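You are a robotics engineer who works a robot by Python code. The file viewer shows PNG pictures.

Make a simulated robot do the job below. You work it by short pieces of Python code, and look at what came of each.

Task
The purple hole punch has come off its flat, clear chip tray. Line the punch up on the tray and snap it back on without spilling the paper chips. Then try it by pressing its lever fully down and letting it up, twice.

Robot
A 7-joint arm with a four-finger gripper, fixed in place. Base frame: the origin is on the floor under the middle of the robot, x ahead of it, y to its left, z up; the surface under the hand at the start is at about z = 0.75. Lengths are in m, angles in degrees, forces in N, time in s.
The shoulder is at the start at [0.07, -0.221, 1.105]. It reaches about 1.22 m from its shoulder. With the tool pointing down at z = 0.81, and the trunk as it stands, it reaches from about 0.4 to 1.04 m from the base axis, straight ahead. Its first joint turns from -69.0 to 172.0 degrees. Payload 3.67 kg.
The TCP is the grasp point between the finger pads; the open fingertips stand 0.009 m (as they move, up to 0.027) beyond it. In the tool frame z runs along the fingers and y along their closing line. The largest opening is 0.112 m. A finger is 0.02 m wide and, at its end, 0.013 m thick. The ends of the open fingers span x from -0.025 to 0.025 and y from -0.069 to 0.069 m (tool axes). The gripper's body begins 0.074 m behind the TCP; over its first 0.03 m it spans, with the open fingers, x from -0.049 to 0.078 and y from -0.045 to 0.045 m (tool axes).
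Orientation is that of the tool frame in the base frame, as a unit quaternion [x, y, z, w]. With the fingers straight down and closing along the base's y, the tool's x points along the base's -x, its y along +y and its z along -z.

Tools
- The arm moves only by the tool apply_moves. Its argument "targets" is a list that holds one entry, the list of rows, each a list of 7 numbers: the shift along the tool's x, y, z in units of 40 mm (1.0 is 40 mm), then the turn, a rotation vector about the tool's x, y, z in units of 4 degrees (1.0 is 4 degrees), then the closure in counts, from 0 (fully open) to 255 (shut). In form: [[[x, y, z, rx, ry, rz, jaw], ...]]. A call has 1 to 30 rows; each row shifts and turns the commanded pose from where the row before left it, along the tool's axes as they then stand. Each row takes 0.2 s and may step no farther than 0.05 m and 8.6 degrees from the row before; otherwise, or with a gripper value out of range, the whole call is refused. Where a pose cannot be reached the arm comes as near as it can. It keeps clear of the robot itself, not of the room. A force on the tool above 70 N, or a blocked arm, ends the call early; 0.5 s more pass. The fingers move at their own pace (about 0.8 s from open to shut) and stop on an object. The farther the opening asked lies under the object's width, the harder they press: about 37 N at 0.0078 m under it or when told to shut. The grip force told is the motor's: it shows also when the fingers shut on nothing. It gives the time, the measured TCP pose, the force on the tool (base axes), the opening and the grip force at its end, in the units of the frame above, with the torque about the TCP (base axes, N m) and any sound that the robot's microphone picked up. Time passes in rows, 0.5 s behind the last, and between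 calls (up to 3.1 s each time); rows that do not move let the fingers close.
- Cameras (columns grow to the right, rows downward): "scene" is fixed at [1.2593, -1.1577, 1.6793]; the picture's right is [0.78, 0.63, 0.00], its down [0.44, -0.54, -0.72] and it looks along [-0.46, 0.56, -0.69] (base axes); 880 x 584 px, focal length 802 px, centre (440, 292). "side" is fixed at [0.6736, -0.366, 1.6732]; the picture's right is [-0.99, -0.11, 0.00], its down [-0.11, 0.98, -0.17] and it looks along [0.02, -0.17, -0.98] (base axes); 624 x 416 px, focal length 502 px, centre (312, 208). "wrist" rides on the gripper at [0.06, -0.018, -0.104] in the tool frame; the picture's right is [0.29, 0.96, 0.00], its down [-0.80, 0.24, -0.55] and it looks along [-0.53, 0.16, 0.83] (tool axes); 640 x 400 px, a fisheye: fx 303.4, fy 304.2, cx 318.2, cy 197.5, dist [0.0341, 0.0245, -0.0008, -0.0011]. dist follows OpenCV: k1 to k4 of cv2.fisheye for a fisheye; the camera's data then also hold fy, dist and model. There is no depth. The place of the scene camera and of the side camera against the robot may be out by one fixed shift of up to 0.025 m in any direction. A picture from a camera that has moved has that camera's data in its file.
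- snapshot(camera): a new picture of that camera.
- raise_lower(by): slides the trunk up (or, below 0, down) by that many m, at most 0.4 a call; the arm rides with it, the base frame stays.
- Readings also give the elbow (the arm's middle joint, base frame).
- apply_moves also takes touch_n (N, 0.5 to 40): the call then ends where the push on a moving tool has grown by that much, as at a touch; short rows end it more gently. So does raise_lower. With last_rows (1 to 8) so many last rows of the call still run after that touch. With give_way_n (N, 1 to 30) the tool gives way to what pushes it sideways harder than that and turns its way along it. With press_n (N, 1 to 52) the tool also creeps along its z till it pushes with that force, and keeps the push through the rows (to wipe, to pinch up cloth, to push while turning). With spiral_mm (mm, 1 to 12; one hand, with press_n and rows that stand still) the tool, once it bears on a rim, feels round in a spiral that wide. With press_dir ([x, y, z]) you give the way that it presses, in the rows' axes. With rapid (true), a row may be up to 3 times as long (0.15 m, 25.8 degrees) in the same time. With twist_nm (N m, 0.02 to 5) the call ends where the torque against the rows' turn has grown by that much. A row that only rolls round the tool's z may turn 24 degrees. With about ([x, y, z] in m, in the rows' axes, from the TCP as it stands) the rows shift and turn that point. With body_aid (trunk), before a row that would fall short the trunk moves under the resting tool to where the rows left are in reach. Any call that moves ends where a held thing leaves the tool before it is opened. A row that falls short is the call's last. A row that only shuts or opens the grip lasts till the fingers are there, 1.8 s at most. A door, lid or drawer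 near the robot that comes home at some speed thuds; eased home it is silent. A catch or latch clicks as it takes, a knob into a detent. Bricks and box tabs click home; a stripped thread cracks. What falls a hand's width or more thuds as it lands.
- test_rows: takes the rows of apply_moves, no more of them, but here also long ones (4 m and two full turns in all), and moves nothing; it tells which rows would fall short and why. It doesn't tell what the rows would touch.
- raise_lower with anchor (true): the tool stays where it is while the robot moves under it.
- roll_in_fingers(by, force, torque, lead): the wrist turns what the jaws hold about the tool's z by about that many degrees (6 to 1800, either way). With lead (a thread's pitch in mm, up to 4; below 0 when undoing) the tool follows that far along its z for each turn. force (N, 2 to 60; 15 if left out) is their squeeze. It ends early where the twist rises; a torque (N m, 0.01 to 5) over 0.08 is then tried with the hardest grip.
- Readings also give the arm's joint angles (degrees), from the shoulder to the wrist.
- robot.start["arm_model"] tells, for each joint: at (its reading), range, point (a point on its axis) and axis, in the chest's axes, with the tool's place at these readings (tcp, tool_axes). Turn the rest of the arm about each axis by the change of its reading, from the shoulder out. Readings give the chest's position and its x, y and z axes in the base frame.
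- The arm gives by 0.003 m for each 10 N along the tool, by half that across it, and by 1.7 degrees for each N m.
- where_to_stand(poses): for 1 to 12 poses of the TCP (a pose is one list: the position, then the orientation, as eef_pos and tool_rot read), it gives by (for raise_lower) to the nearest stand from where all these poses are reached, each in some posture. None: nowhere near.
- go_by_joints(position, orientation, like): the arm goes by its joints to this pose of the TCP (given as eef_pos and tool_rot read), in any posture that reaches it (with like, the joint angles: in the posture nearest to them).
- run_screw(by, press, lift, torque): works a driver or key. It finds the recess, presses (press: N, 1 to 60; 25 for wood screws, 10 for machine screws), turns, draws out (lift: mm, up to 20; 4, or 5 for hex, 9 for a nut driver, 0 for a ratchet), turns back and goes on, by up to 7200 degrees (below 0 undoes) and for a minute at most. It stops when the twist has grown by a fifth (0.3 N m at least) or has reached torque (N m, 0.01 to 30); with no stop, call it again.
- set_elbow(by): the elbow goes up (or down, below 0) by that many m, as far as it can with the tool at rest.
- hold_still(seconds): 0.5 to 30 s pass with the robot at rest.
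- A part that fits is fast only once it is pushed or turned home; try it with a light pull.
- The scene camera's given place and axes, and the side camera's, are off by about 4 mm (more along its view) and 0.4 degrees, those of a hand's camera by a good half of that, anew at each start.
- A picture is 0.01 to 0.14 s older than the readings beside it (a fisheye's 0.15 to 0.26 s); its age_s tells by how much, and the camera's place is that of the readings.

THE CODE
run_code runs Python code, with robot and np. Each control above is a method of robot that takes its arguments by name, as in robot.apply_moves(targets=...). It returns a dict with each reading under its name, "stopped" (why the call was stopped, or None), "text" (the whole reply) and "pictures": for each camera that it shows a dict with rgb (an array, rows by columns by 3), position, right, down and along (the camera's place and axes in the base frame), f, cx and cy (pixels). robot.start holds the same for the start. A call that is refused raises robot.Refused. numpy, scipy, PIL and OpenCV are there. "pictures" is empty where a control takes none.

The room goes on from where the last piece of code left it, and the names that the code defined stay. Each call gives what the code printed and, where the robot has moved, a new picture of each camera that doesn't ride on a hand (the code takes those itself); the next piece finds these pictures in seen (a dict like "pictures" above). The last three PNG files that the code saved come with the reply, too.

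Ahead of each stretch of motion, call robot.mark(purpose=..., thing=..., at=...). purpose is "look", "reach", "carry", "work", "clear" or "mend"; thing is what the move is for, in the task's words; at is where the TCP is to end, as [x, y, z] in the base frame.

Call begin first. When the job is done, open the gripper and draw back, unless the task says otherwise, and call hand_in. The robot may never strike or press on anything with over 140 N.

Request:
begin()

```text
The code runs in /workdir/runs/start0.
t: 0.0
eef_pos: [0.4273, -0.5968, 1.0354]
tool_rot: [0.001, 1.0, 0.0, 0.0]
contact_force: [-0.1, 0.3, 0.1]
torque: [0.03, -0.02, -0.01]
grip_width: 0.112
finger_force: 0.1
joint angles: [163.6, 6.2, -49.2, 123.4, 12.7, -41.8, -58.4]
elbow: [0.2393, -0.3071, 1.5902]
trunk travel left (down, up): [-0.553, 0.287]
chest position: [0.0009, 0.0007, 1.1044]
chest axes: [[1.0, 0.0002, -0.0001], [-0.0002, 1.0, 0.0005], [0.0001, -0.0005, 1.0]]
at 0 s; pictures: scene, side
```

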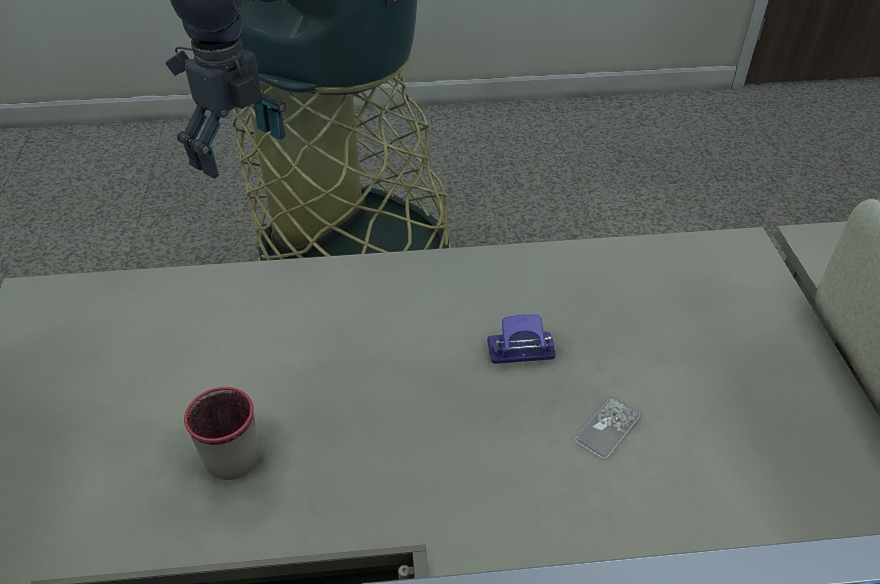

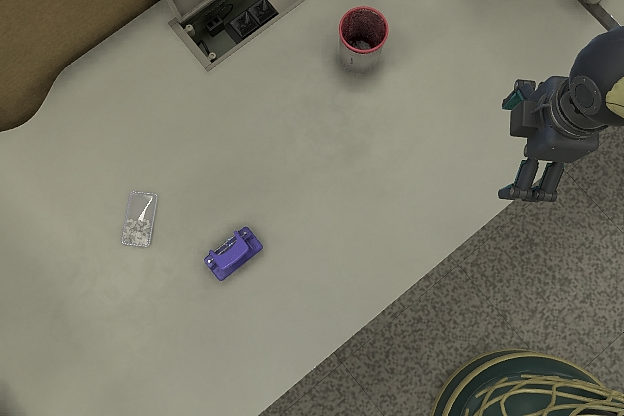

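```python
from PIL import Image
import cv2
print(robot.start.keys())
print(robot.start['arm_model'])
P=robot.start['pictures']
for k,v in P.items():
    print(k,{a:b for a,b in v.items() if a!='rgb'})
def crop(p,box,s,name):
    im=Image.fromarray(p['rgb']).crop(box)
    im=im.resize((im.width*s,im.height*s),Image.BICUBIC); im.save(name)
crop(P['scene'],(470,295,670,475),6,'a.png')
crop(P['side'],(105,175,285,295),7,'b.png')
w=robot.snapshot(camera='wrist')
print({a:b for a,b in w['pictures']['wrist'].items() if a!='rgb'})
Image.fromarray(w['pictures']['wrist']['rgb']).save('c.png')
```

```text
dict_keys(['stopped', 'text', 't', 'eef_pos', 'tool_rot', 'contact_force', 'torque', 'grip_width', 'finger_force', 'joint angles', 'elbow', 'trunk travel left (down, up)', 'chest position', 'chest axes', 'pictures', 'arm_model'])
{'at': [163.58, 6.21, -49.16, 123.4, 12.7, -41.83, -58.41], 'range': [[-66.0, 170.0], [-23.0, 147.0], [-147.0, 147.0], [2.0, 144.0], [-164.0, 164.0], [-115.0, 115.0], [-172.0, 172.0]], 'point': [[0.0699, -0.1357, 0.0002], [0.0699, -0.221, 0.0002], [0.1137, -0.2378, 0.149], [0.2381, -0.3045, 0.4865], [0.3125, -0.4103, 0.396], [0.4267, -0.5959, 0.153], [0.4267, -0.5959, 0.098]], 'axis': [[0.0, -1.0, 0.0005], [0.9592, -0.0001, -0.2826], [0.2809, -0.1077, 0.9537], [0.7457, 0.6501, -0.1462], [0.3498, -0.5687, -0.7445], [-0.8521, -0.5234, -0.0005], [0.001, -0.0005, -1.0]], 'slides': [False, False, False, False, False, False, False], 'tcp': [0.4269, -0.596, -0.0685], 'tool_axes': [[-1.0, 0.0005, -0.001], [0.0005, 1.0, -0.0005], [0.001, -0.0005, -1.0]]}
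scene {'position': array([ 1.2593, -1.1577,  1.6793]), 'right': array([0.7761, 0.6306, 0.    ]), 'down': array([ 0.4366, -0.5373, -0.7216]), 'along': array([-0.4551,  0.56  , -0.6923]), 'f': 802.3, 'cx': 440.0, 'cy': 292.0, 'age_s': 0.017}
wrist {'position': array([ 0.3657, -0.6152,  1.1389]), 'right': array([-0.2882,  0.9576,  0.0024]), 'down': array([0.7975, 0.2386, 0.5541]), 'along': array([ 0.53  ,  0.1616, -0.8325]), 'f': 303.4, 'cx': 318.2, 'cy': 197.5, 'fy': 304.2, 'dist': array([ 0.0341,  0.0245, -0.0008, -0.0011]), 'model': 'fisheye', 'age_s': 0.162}
side {'position': array([ 0.6736, -0.366 ,  1.6732]), 'right': array([-0.9943, -0.1067,  0.    ]), 'down': array([-0.1051,  0.9794, -0.1726]), 'along': array([ 0.0184, -0.1716, -0.985 ]), 'f': 501.9, 'cx': 312.0, 'cy': 208.0, 'age_s': 0.031}
{'position': array([ 0.3657, -0.6152,  1.1389]), 'right': array([-0.2882,  0.9576,  0.0024]), 'down': array([0.7975, 0.2386, 0.5541]), 'along': array([ 0.53  ,  0.1616, -0.8325]), 'f': 303.4, 'cx': 318.2, 'cy': 197.5, 'fy': 304.2, 'dist': array([ 0.0341,  0.0245, -0.0008, -0.0011]), 'model': 'fisheye', 'age_s': 0.162}
at 0 s; pictures: a.png, b.png, c.png
```

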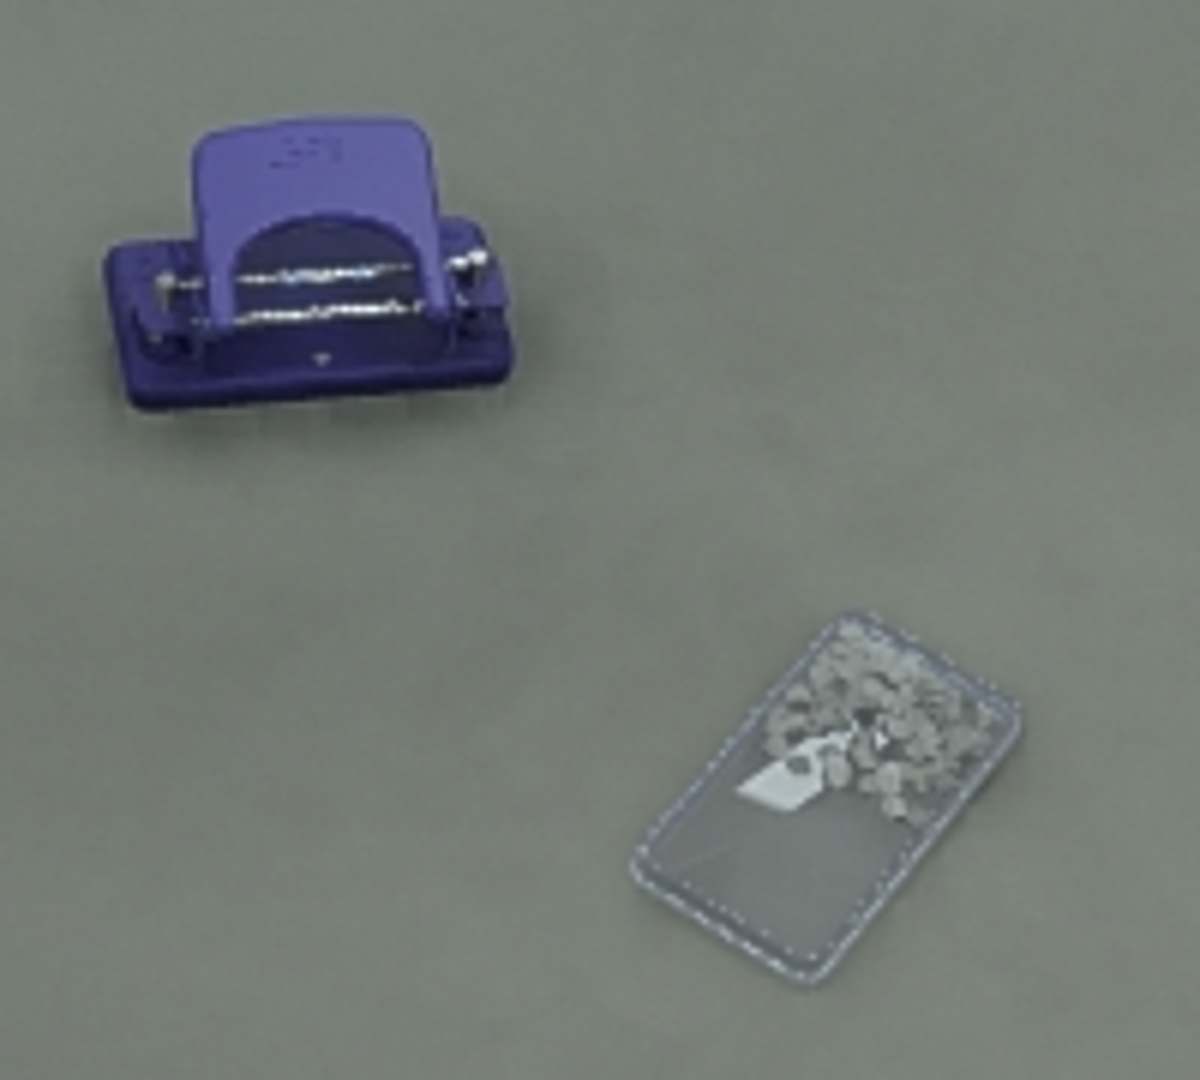

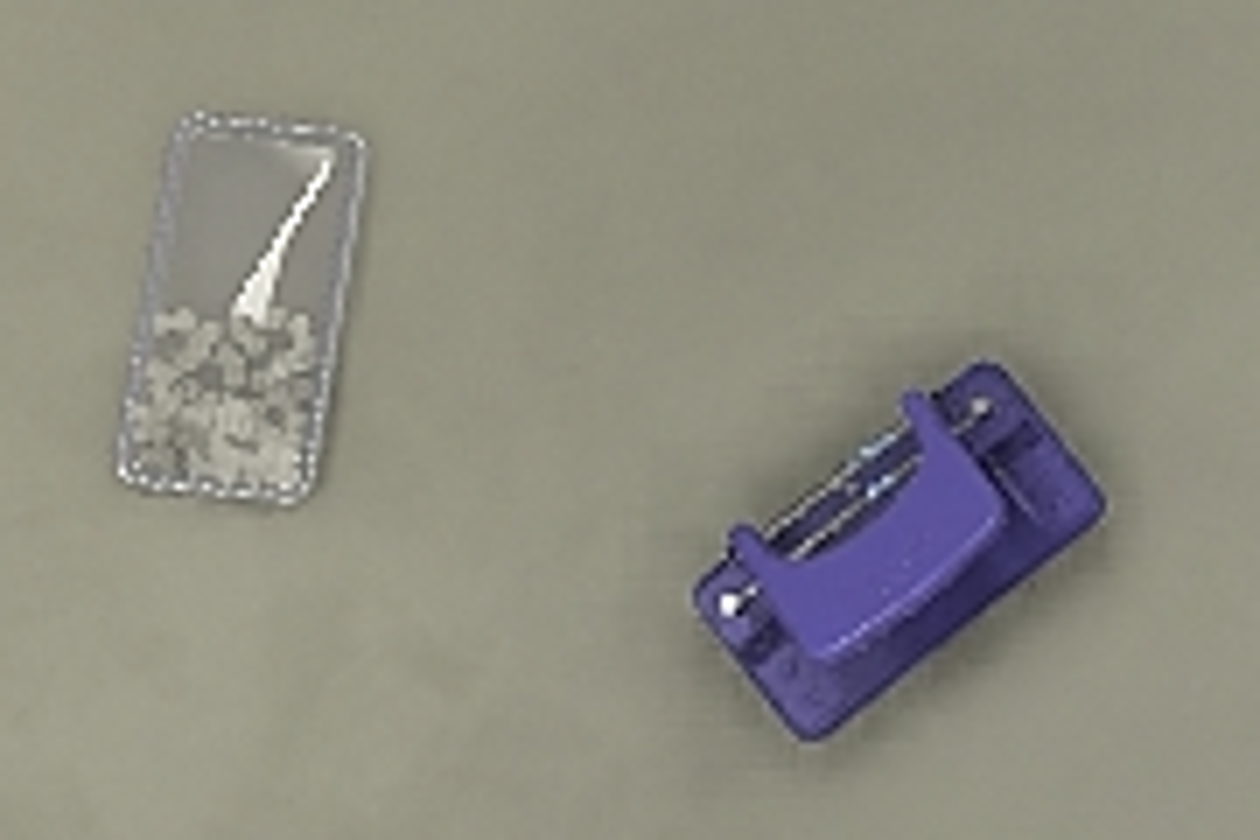

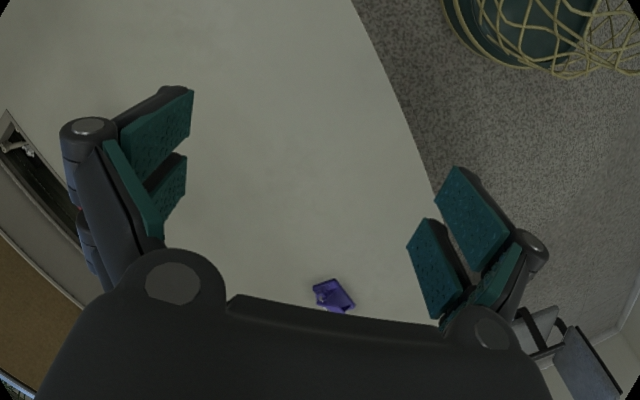

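```python
from scipy.spatial.transform import Rotation as R
from scipy.optimize import least_squares
def avg(cam,n=12):
    ps=[robot.snapshot(camera=cam)['pictures'][cam] for i in range(n)]
    p=dict(ps[-1]); p['f32']=np.mean([q['rgb'].astype(np.float32) for q in ps],0); p['rgb']=np.clip(p['f32']+.5,0,255).astype(np.uint8); return p
def ray(p,u,v):
    if p.get('model')=='fisheye':
        K=np.array([[p['f'],0,p['cx']],[0,p['fy'],p['cy']],[0,0,1]])
        x,y=cv2.fisheye.undistortPoints(np.array([[[u,v]]],float),K,np.array(p['dist']))[0,0]
    else: x,y=(u-p['cx'])/p['f'],(v-p['cy'])/p['f']
    d=p['along']+x*p['right']+y*p['down']; return d/np.linalg.norm(d)
def onz(p,u,v,z):
    d=ray(p,u,v); return p['position']+d*(z-p['position'][2])/d[2]
def proj(p,X):
    X=np.atleast_2d(X)-p['position']; c=np.stack([X@p['right'],X@p['down'],X@p['along']],1)
    if p.get('model')=='fisheye':
        r=np.hypot(c[:,0],c[:,1])+1e-12; th=np.arctan2(r,c[:,2]); k=p['dist']
        td=th*(1+k[0]*th**2+k[1]*th**4+k[2]*th**6+k[3]*th**8)
        return np.stack([p['cx']+p['f']*td*c[:,0]/r,p['cy']+p['fy']*td*c[:,1]/r],1)
    return np.stack([p['cx']+p['f']*c[:,0]/c[:,2],p['cy']+p['f']*c[:,1]/c[:,2]],1)
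def tri(obs):
    A=np.zeros((3,3));b=np.zeros(3)
    for p,u,v in obs:
        d=ray(p,u,v);M=np.eye(3)-np.outer(d,d);A+=M;b+=M@p['position']
    X=np.linalg.solve(A,b)
    return X,[np.linalg.norm(np.cross(ray(p,u,v),X-p['position'])) for p,u,v in obs]
S0=avg('scene');D0=avg('side');W0=avg('wrist')
def crop(p,box,s,name,g=1.0):
    im=Image.fromarray(p['rgb']).crop(box)
    im=im.resize((int(im.width*s),int(im.height*s)),Image.LANCZOS)
    a=np.asarray(im).astype(float)/255
    Image.fromarray((255*a**g).astype(np.uint8)).save(name)
crop(S0,(478,305,568,375),13,'a.png',.7)
crop(D0,(195,216,275,290),13,'b.png',.7)
crop(W0,(300,265,370,325),14,'c.png',.7)
np.set_printoptions(precision=4,suppress=True)
sc=lambda x,y:(S0,470+x/6-.5,295+y/6-.5)
sd=lambda x,y:(D0,105+x/7-.5,175+y/7-.5)
for a,b in [((852,605),(310,510)),((1032,715),(108,490)),((815,995),(180,108)),((622,872),(372,130))]:
    print(tri([sc(*a),sd(*b)]),onz(*sc(*a),.755),onz(*sd(*b),.755))
for a,b in [((165,280),(982,405)),((478,257),(730,603)),((195,135),(1005,520)),((425,118),(825,665))]:
    print(tri([sc(*a),sd(*b)]))
```

```text
(array([ 0.9829, -0.4204,  0.7521]), [np.float64(0.001870866919706803), np.float64(0.0018708669197067926)]) [ 0.9851 -0.4213  0.755 ] [ 0.9803 -0.4213  0.755 ]
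(array([ 1.0349, -0.421 ,  0.7519]), [np.float64(6.392377511564886e-06), np.float64(6.3923775115979665e-06)]) [ 1.0357 -0.4234  0.755 ] [ 1.0337 -0.4208  0.755 ]
(array([ 1.0346, -0.5238,  0.7515]), [np.float64(0.001144820454481458), np.float64(0.001144820454481693)]) [ 1.0363 -0.5253  0.755 ] [ 1.0323 -0.5238  0.755 ]
(array([ 0.9823, -0.5231,  0.7523]), [np.float64(0.0012114944155955007), np.float64(0.0012114944155952947)]) [ 0.984  -0.5242  0.755 ] [ 0.9803 -0.5233  0.755 ]
(array([ 0.8053, -0.4637,  0.7847]), [np.float64(0.0008902821993734373), np.float64(0.0008902821993735055)])
(array([ 0.8621, -0.407 ,  0.7844]), [np.float64(0.0009282935647392066), np.float64(0.000928293564739064)])
(array([ 0.7925, -0.4339,  0.8052]), [np.float64(0.00032710251160735475), np.float64(0.00032710251160735784)])
(array([ 0.8332, -0.393 ,  0.8049]), [np.float64(0.0018932196847075854), np.float64(0.0018932196847073859)])
at 0 s; pictures: a.png, b.png, c.png
```

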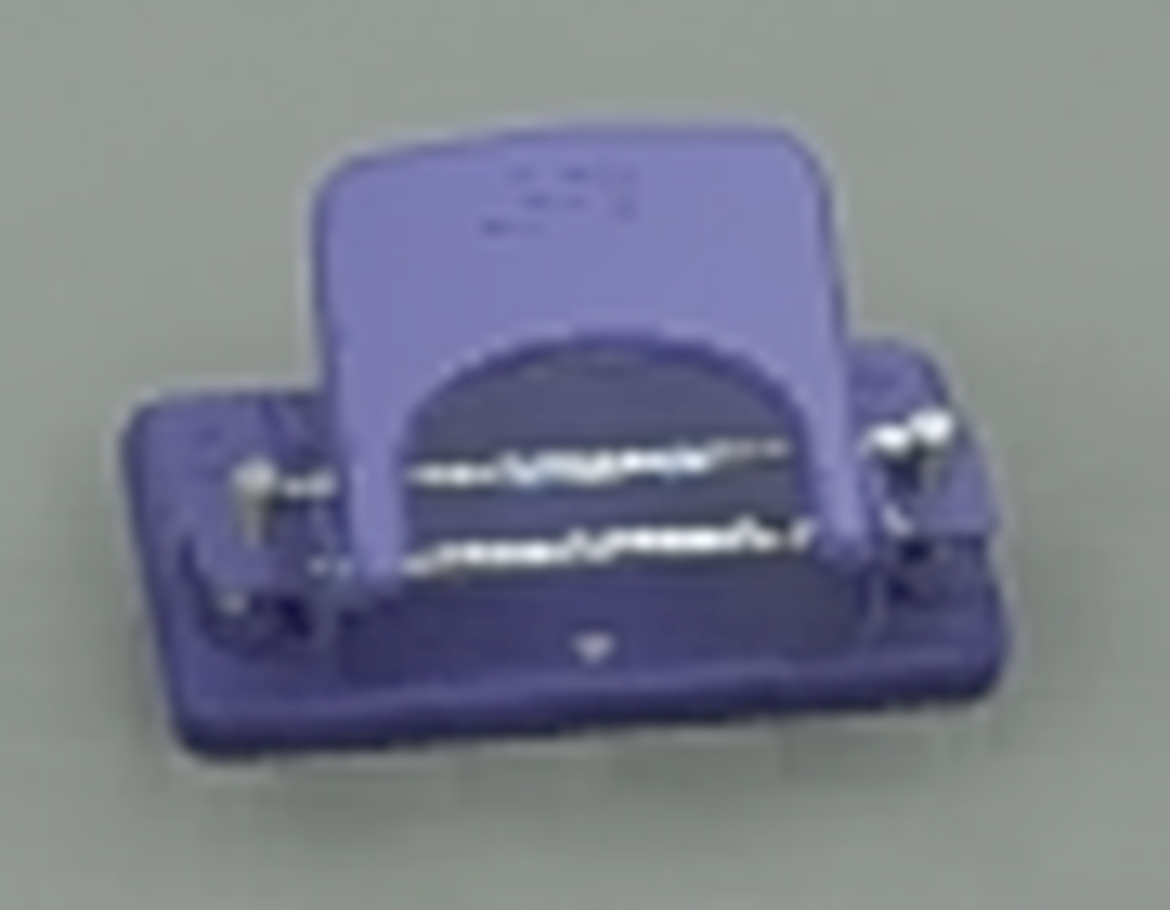

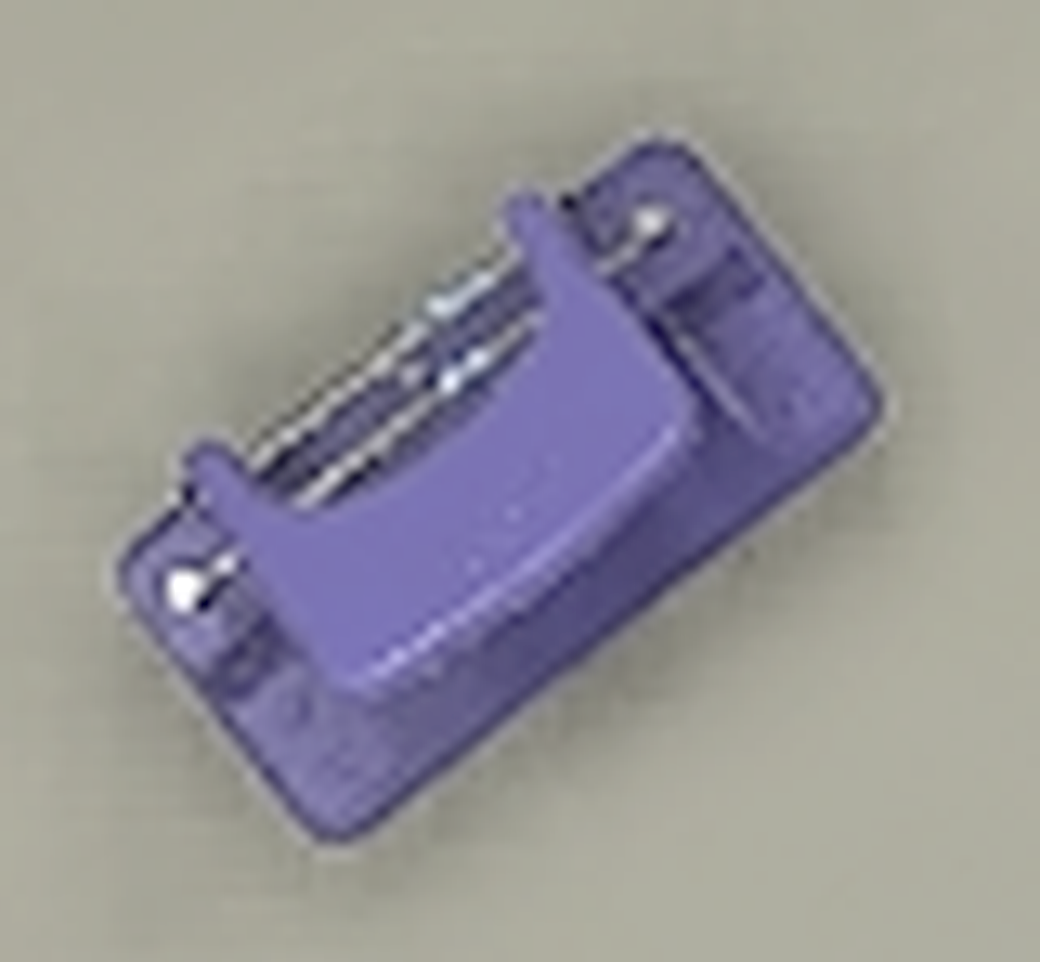

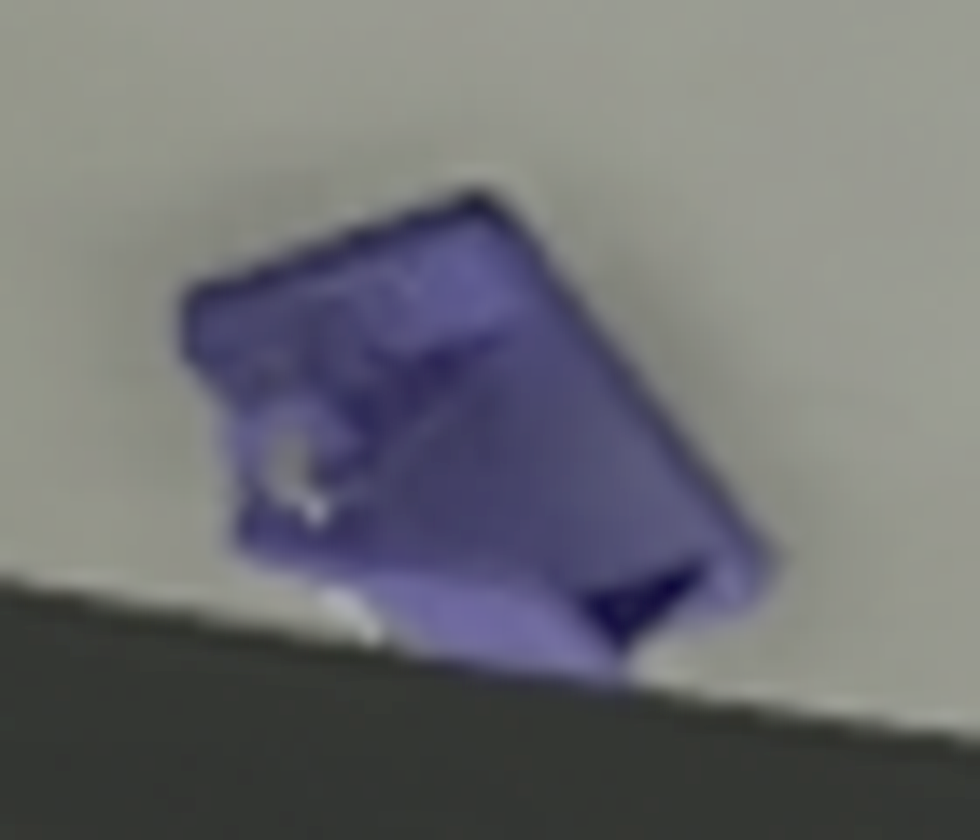

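```python
crop(S0,(568,390,650,466),13,'a.png',.8)
crop(D0,(110,183,170,255),13,'b.png',1.2)
sc=lambda x,y:(S0,478+x/13-.5,305+y/13-.5)
sd=lambda x,y:(D0,195+x/13-.5,216+y/13-.5)
wr=lambda x,y:(W0,300+x/14-.5,265+y/14-.5)
print('base corners side')
C=np.array([onz(*sd(*q),.755) for q in [(665,122),(897,410),(330,858),(105,570)]]);print(C,np.linalg.norm(C-np.roll(C,1,0),axis=1),C.mean(0))
for a,b in [((372,580),(520,205)),((845,545),(200,455)),((255,478),(650,222)),((930,425),(183,588)),((580,125),(545,580))]:
    X,e=tri([sc(*a),sd(*b)]);d=X-C.mean(0);print(X,'u',d@[.707,.707,0],'front',d@[.707,-.707,0])
print('wrist corners',[onz(*wr(*q),.75) for q in [(175,292),(490,182),(785,565)]], onz(*wr(315,515),.785))
for z in (.77,.80,.86):
  for x in (1.0,1.02,1.035):
    print(x,z,robot.where_to_stand(poses=[[x,-.472,z,0,1,0,0]])['text'])
```

```text
base corners side
[[ 0.8092 -0.4814  0.755 ]
 [ 0.7714 -0.4443  0.755 ]
 [ 0.8422 -0.3738  0.755 ]
 [ 0.8791 -0.4101  0.755 ]] [0.0999 0.053  0.0999 0.0518] [ 0.8255 -0.4274  0.755 ]
[ 0.824  -0.4645  0.7805] u -0.02728316372600872 front 0.02517055973282666
[ 0.8632 -0.4255  0.7804] u 0.02801842142884723 front 0.02532920518395341
[ 0.8056 -0.4634  0.7845] u -0.039470945687739636 front 0.011413240214465952
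[ 0.8621 -0.407   0.7847] u 0.04033672567326666 front 0.01149638470180464
[ 0.8115 -0.4112  0.8056] u 0.0015373742634900267 front -0.02131858297820576
wrist corners [array([ 0.815 , -0.4917,  0.75  ]), array([ 0.7802, -0.4568,  0.75  ]), array([ 0.8527, -0.3846,  0.75  ])] [ 0.8149 -0.4716  0.785 ]
1.0 0.77 by: None
1.02 0.77 by: None
1.035 0.77 by: None
1.0 0.8 by: None
1.02 0.8 by: None
1.035 0.8 by: None
1.0 0.86 by: None
1.02 0.86 by: None
1.035 0.86 by: None
at 0 s; pictures: scene, side, a.png, b.png
```

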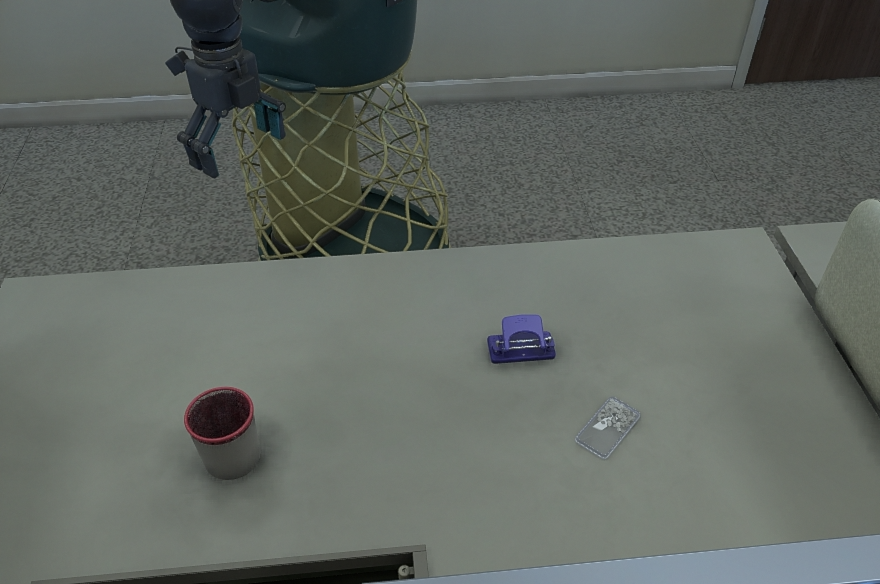

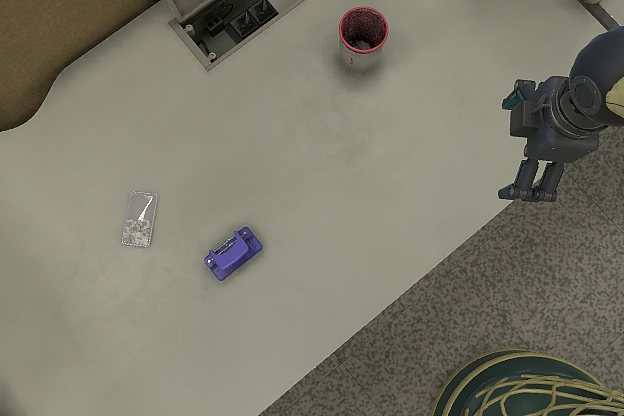

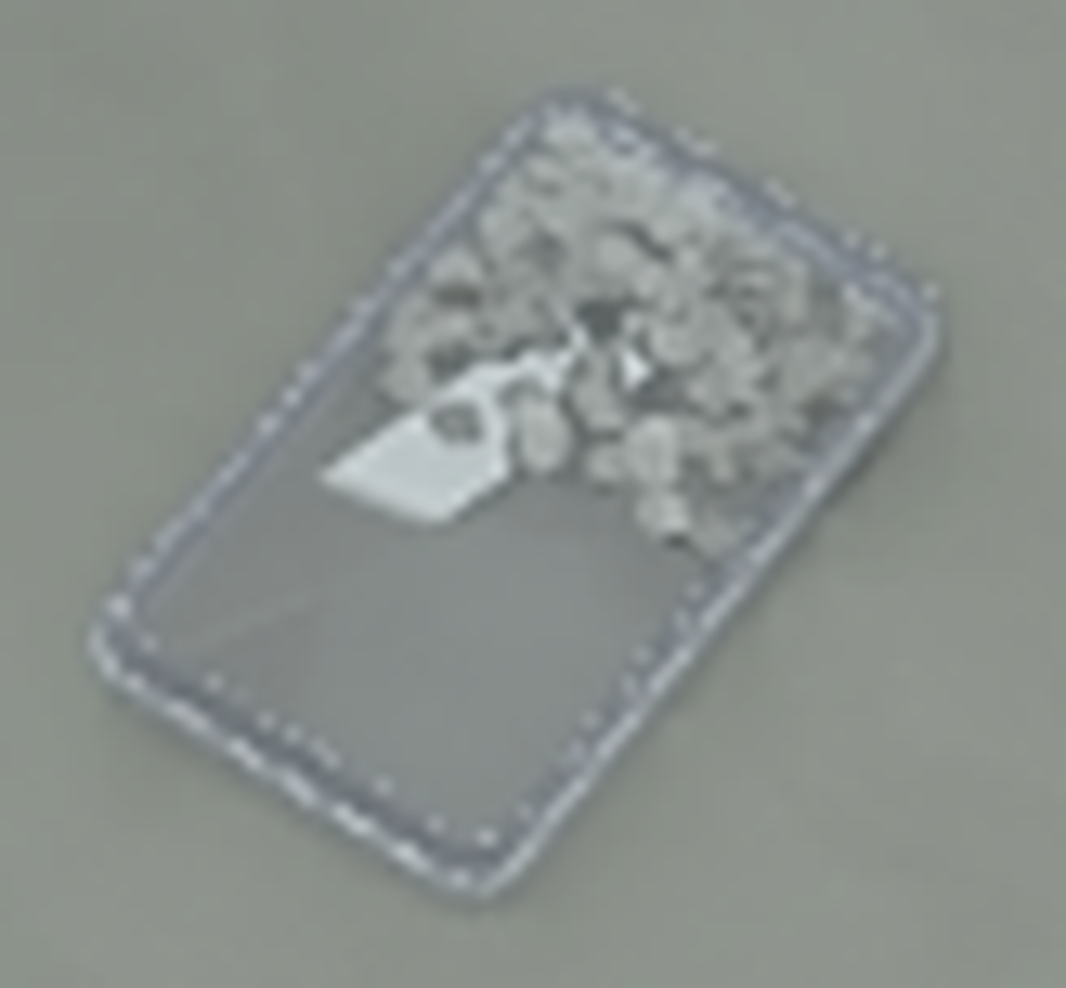

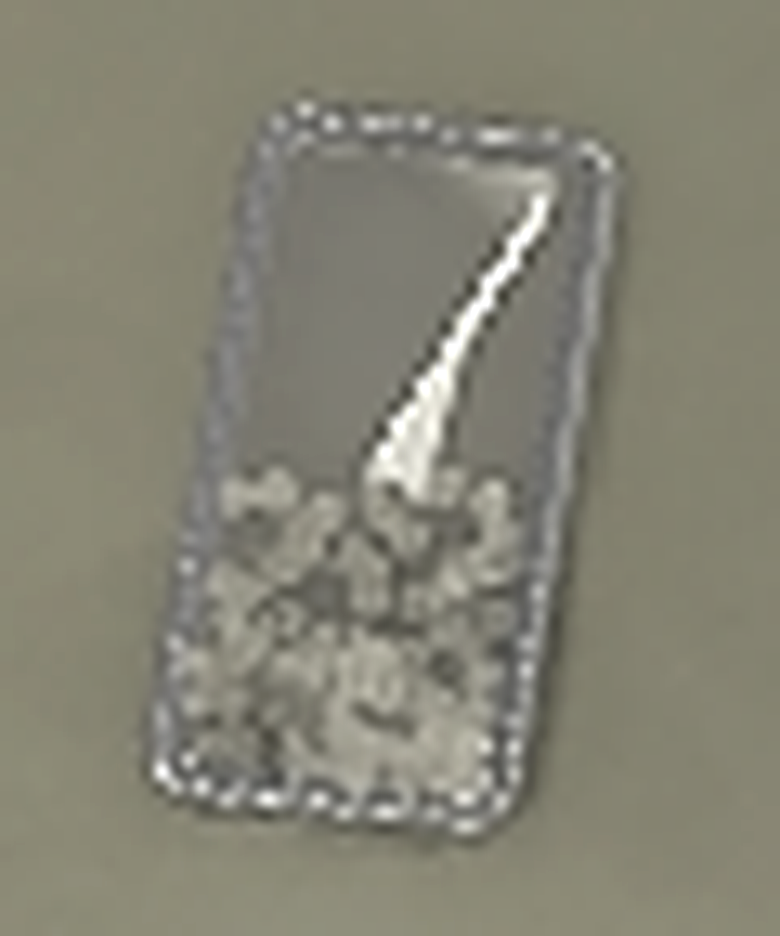

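```python
AM=robot.start['arm_model']
def fk(q,chest=np.array([0.0009,0.0007,1.1044])):
    Rm=np.eye(3);t=np.zeros(3);pts=[]
    for i in range(7):
        a=np.array(AM['axis'][i]);a/=np.linalg.norm(a);p=np.array(AM['point'][i])
        pts.append(Rm@p+t+chest)
        Ri=R.from_rotvec(a*np.radians(q[i]-AM['at'][i])).as_matrix()
        t=Rm@(p-Ri@p)+t;Rm=Rm@Ri
    return Rm@np.array(AM['tcp'])+t+chest,Rm@np.array(AM['tool_axes']).T,np.array(pts)
Rdown=R.from_quat([0,1,0,0])
def ori(yaw,pitch=0,roll=0):
    # yaw about base z; pitch>0 leans the fingertips away from the camera side (tool -x)
    return R.from_euler('z',yaw,degrees=True)*Rdown*R.from_euler('y',-pitch,degrees=True)*R.from_euler('x',roll,degrees=True)
cmd=[np.array(robot.start['eef_pos']),R.from_quat(robot.start['tool_rot'])]
def rows_for(poses,start=None):
    p,r=start or cmd; out=[]
    for P_,R_,j in poses:
        out.append([*(r.inv().apply(np.array(P_)-p)/.04),*(np.degrees((r.inv()*R_).as_rotvec())/4),j]);p,r=np.array(P_),R_
    return [[float(x) for x in o] for o in out]
print(ori(0,20).as_matrix())
for yaw,pit in [(0,0),(90,0),(-90,0),(0,10),(0,20),(0,30)]:
    t=robot.test_rows(targets=[rows_for([([.834,-.438,.86],ori(yaw-45,pit),0),([.834,-.438,.77],ori(yaw-45,pit),0),([1.017,-.483,.81],ori(yaw,pit),0),([1.017,-.483,.77],ori(yaw,pit),0)])])
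    print(yaw,pit,t['text'])
    print(robot.where_to_stand(poses=[[1.017,-.483,.77,*ori(yaw,pit).as_quat()]])['text'])
```

```text
[[-0.9397  0.      0.342 ]
 [ 0.      1.      0.    ]
 [-0.342   0.     -0.9397]]
0 0 every row is in reach
by: None
90 0 every row is in reach
by: None
-90 0 every row is in reach
by: None
0 10 every row is in reach
by: -0.1
0 20 every row is in reach
by: -0.1
0 30 every row is in reach
by: -0.1
at 0 s; pictures: scene, side
```

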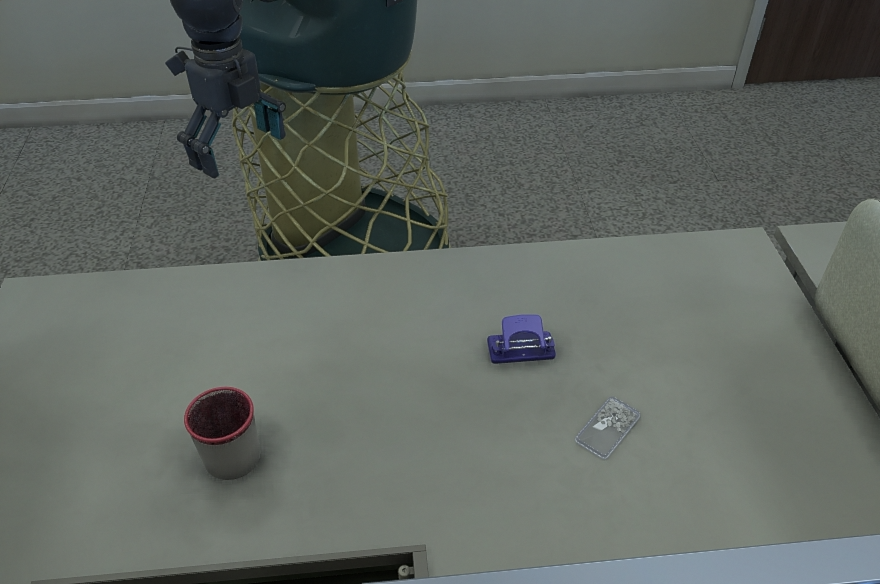

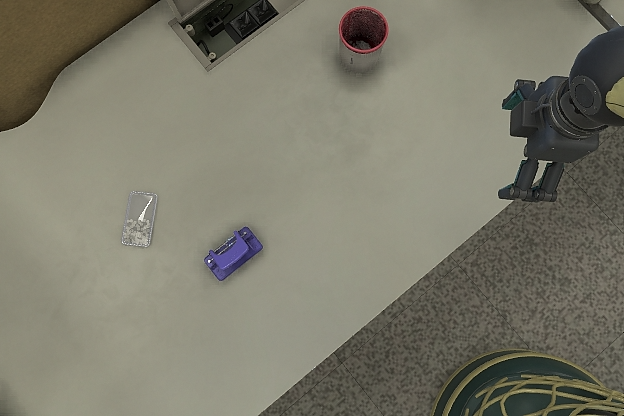

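```python
for x in (1.022,1.027,1.032,1.04):
    t=robot.test_rows(targets=[rows_for([([.834,-.438,.86],ori(-45),0),([.834,-.438,.77],ori(-45),0),([x,-.483,.81],ori(0),0),([x,-.483,.755],ori(0),0)])])
    print(x,t['text'])
# finger geometry from the wrist picture: tips at tool z=.009
r0=R.from_quat(robot.start['tool_rot']);p0=np.array(robot.start['eef_pos'])
for q in [(193,90),(192,133),(186,155),(185,195),(456,166),(434,200),(424,218),(406,247)]:
    X=onz(W0,*q,p0[2]-.009);print(q,r0.inv().apply(X-p0))
crop(S0,(150,30,310,190),6,'a.png',.7)
crop(D0,(485,65,624,215),7,'b.png',.7)
tips=np.array([[x,y,.009] for x in(-.025,.025) for y in(-.056,.056)])
print((proj(S0,p0+r0.apply(tips))+.5-[150,30])*6,(proj(D0,p0+r0.apply(tips))+.5-[485,65])*7)
```

```text
1.022 every row is in reach
1.027 every row is in reach
1.032 every row is in reach
1.04 would fall short: row 3, 4 (row 3: the arm is stretched; short by 0.005 m and 1.0 degrees; the last pose is in reach with the trunk moved by -0.15 m; with body_aid the robot looks for a place from which the rows are in reach)
(193, 90) [ 0.0238 -0.0575  0.009 ]
(192, 133) [ 0.0055 -0.0557  0.009 ]
(186, 155) [-0.0055 -0.0575  0.009 ]
(185, 195) [-0.0267 -0.0568  0.009 ]
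(456, 166) [0.0237 0.0572 0.009 ]
(434, 200) [0.0043 0.0558 0.009 ]
(424, 218) [-0.0066  0.0561  0.009 ]
(406, 247) [-0.0263  0.056   0.009 ]
[[397.4456 908.828 ]
 [762.4273 696.3208]
 [258.9358 828.6858]
 [624.2103 624.4869]] [[ 83.7971 252.4904]
 [ 56.7163 811.815 ]
 [341.8822 279.0593]
 [322.2531 839.9467]]
at 0 s; pictures: scene, side, a.png, b.png
```

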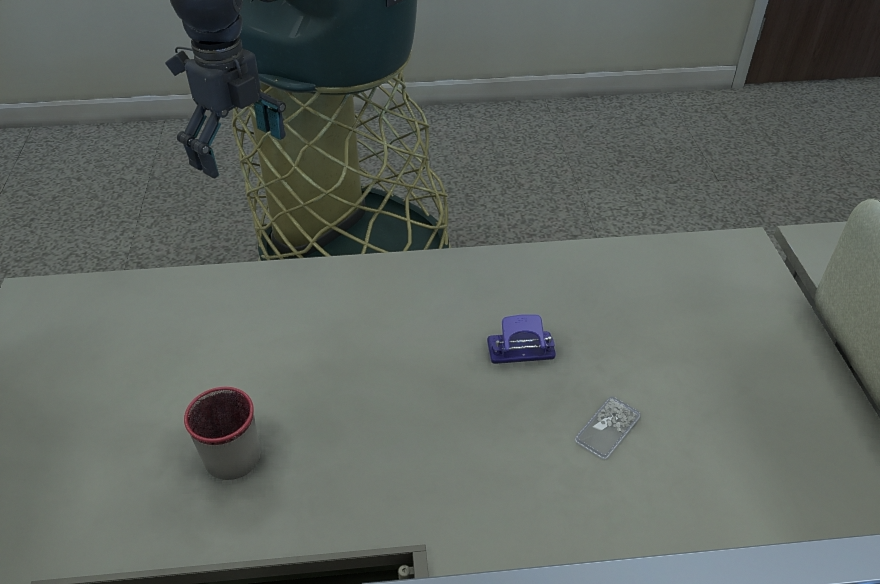

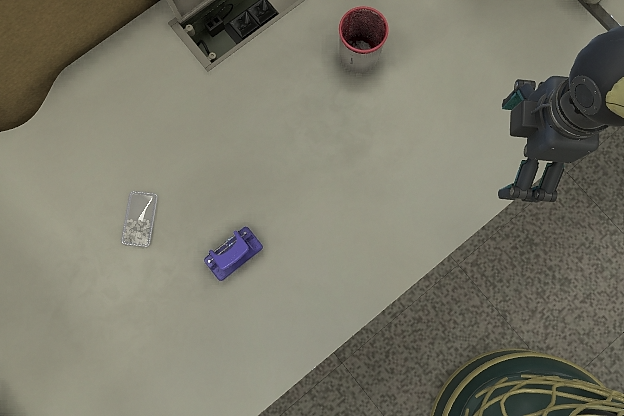

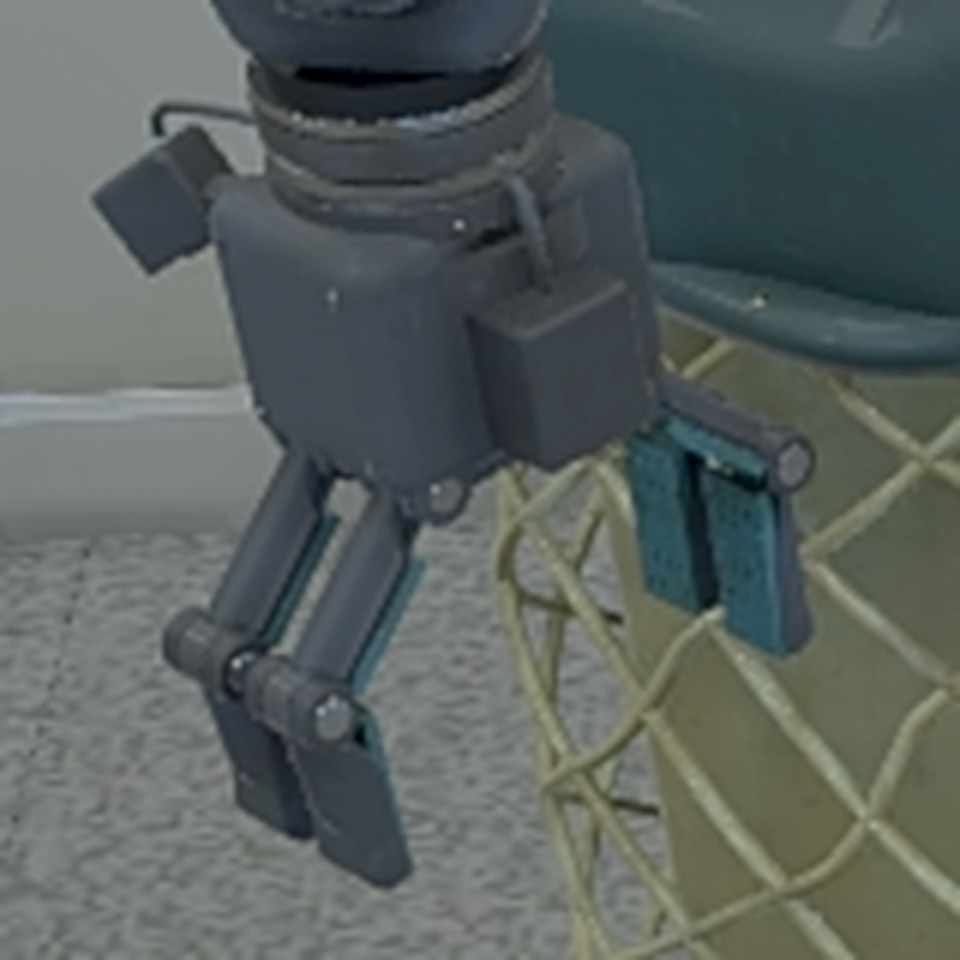

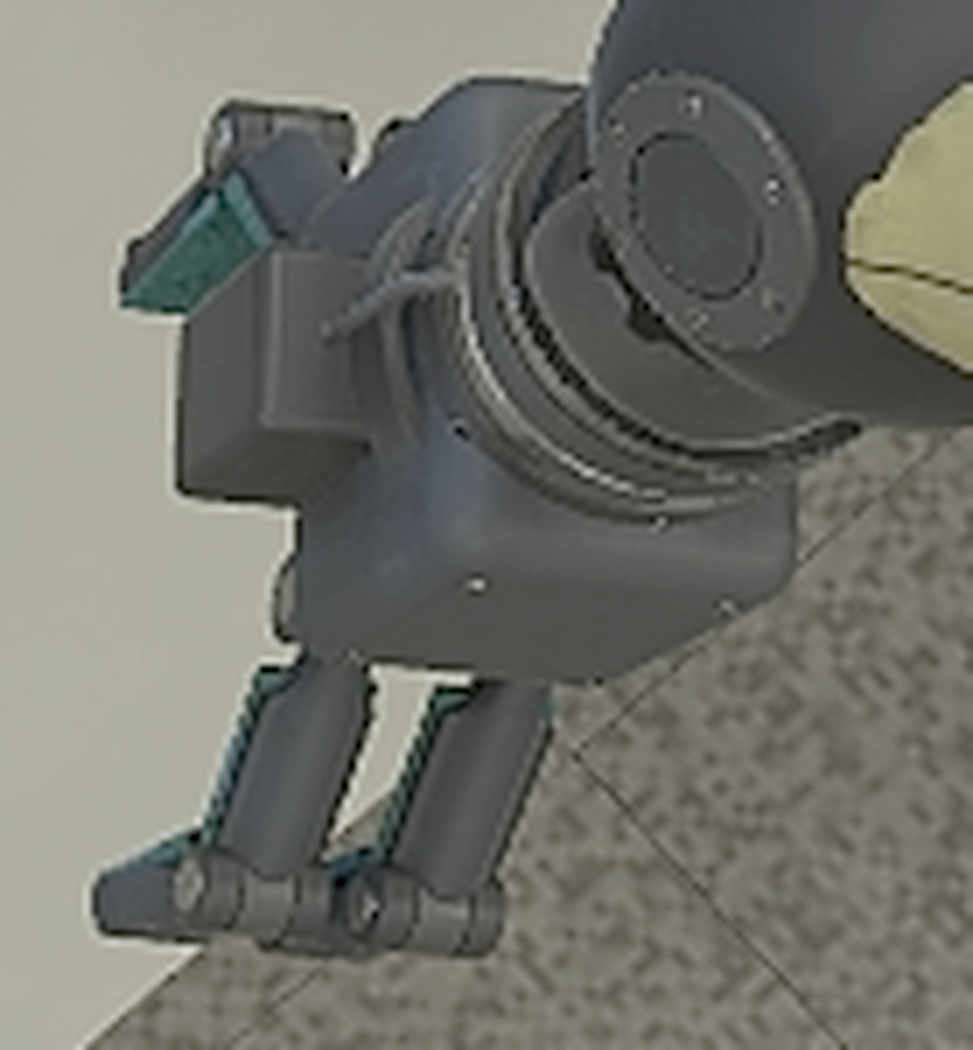

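```python
for (a,b),tp in zip([((412,872),(120,305)),((780,657),(92,878))],tips[:2]):
    X,e=tri([(S0,150+a[0]/6-.5,30+a[1]/6-.5),(D0,485+b[0]/7-.5,65+b[1]/7-.5)]);print('shift',p0+r0.apply(tp)-X)
from scipy.spatial.transform import Slerp
from math import comb
last=robot.start
def pose(r=None):
    r=r or last; return np.array(r['eef_pos']),R.from_quat(r['tool_rot'])
def path(P1,R1,n,j0,j1=None,via=(),start=None):
    p,r=start or pose(); c=[p,*map(np.array,via),np.array(P1)];m=len(c)-1
    sl=Slerp([0,1],R.concatenate([r,R1]));j1=j0 if j1 is None else j1;out=[]
    for i in range(1,n+1):
        t=i/n;s=min(1,3*t*t-2*t**3)
        out.append((sum(comb(m,k)*s**k*(1-s)**(m-k)*c[k] for k in range(m+1)),sl(s),round(j0+(j1-j0)*t)))
    return out
def go(poses,start=None,**kw):
    global last
    last=robot.apply_moves(targets=[rows_for(poses,start or pose())],**kw);print(last['text']);return last
H=[.834,-.438,.85]
robot.mark(purpose='reach',thing='purple hole punch',at=H)
go(path(H,ori(-45),20,0,via=[[.80,-.45,.98]]))
W1=avg('wrist')
crop(W1,(0,0,640,400),2,'a.png',.8)
```

```text
shift [ 0.0071 -0.0105 -0.0013]
shift [ 0.0067 -0.0124 -0.0021]
t: 4.5
eef_pos: [0.8325, -0.4387, 0.8497]
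tool_rot: [0.381, 0.925, 0.0, -0.001]
contact_force: [0.3, 1.2, 1.0]
torque: [-0.01, 0.0, -0.01]
grip_width: 0.112
finger_force: 0.1
joint angles: [120.9, -6.6, -34.4, 83.7, 42.4, -52.3, 1.2]
elbow: [0.5331, -0.1832, 1.3458]
joints allow a turn about the tool's z of: [180.0, -240.0]
trunk travel left (down, up): [-0.553, 0.287]
chest position: [0.0006, -0.001, 1.1044]
chest axes: [[1.0, 0.0, -0.0003], [0.0, 1.0, 0.0004], [0.0003, -0.0004, 1.0]]
at 4 s; pictures: scene, side, a.png
```

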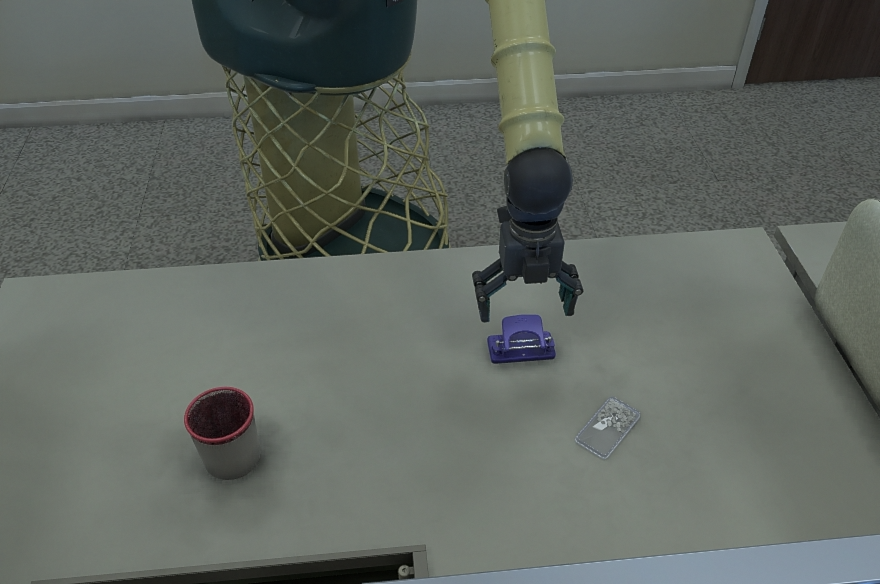

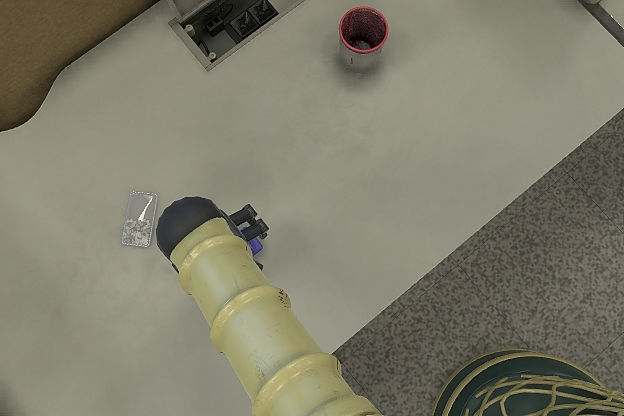

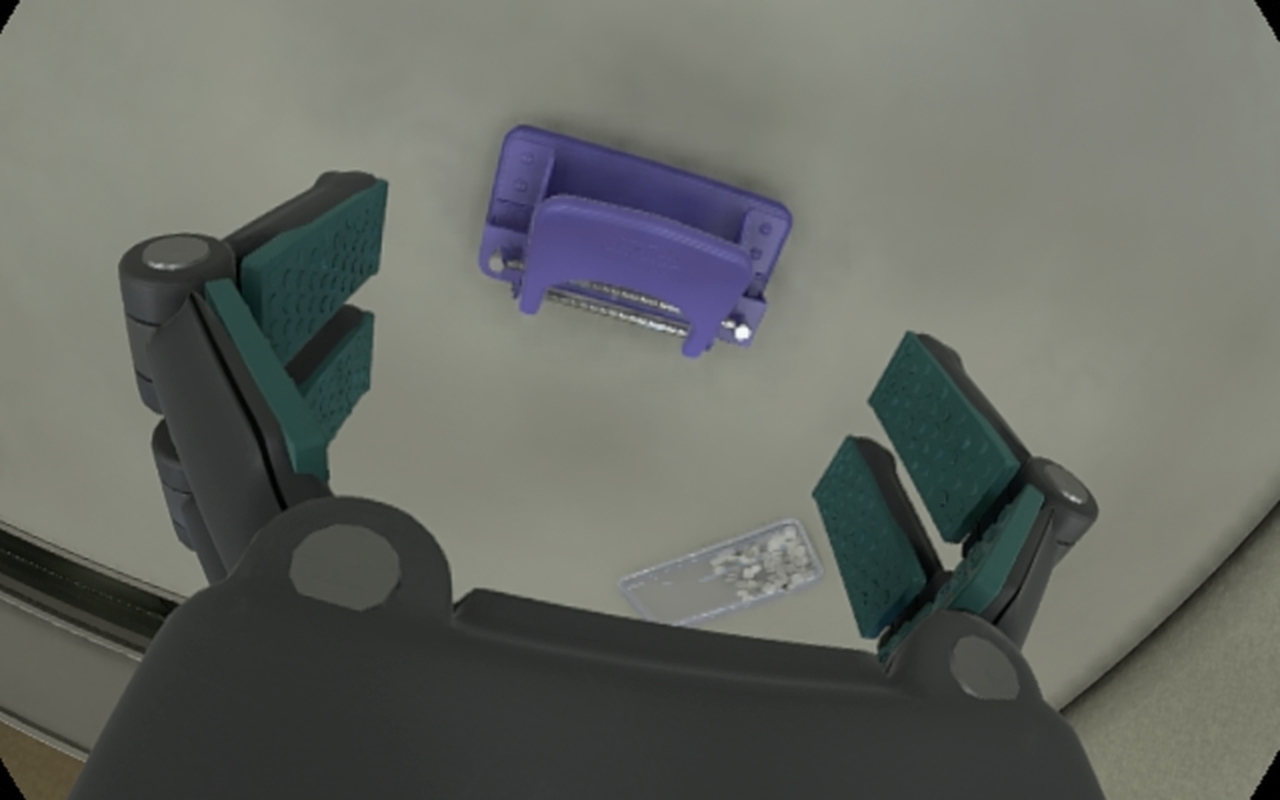

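```python
L1=last
crop(W1,(225,50,410,190),7,'a.png',.7)
crop(W1,(300,245,420,325),10,'b.png',1.2)
def ortho(p,c,yaw,z,hw=.07,hh=.05,s=8000,g=.8,grid=True):
    # columns: along u (long axis), rows: along front direction f
    u=R.from_euler('z',yaw,degrees=True).apply([0,1,0]);f=R.from_euler('z',yaw,degrees=True).apply([1,0,0])
    a,b=np.meshgrid(np.arange(-hw*s,hw*s)/s,np.arange(-hh*s,hh*s)/s)
    X=np.array([c[0],c[1],z])+a.reshape(-1,1)*u+b.reshape(-1,1)*f
    uv=proj(p,X).reshape(*a.shape,2).astype(np.float32)
    im=cv2.remap(p.get('f32',p['rgb'].astype(np.float32)),uv[...,0],uv[...,1],cv2.INTER_CUBIC)
    im=(255*np.clip(im/255,0,1)**g).astype(np.uint8)
    if grid:
        for x in np.arange(-.1,.1001,.01):
            for y in np.arange(-.1,.1001,.01):
                cv2.circle(im,(int(round((x+hw)*s)),int(round((y+hh)*s))),3 if abs(x)+abs(y)<1e-6 else 1,(255,0,0),-1)
    return im
Image.fromarray(ortho(W1,[.8325,-.4387],-45,.754)).save('c.png')
```

```text
at 4 s; pictures: a.png, b.png, c.png
```

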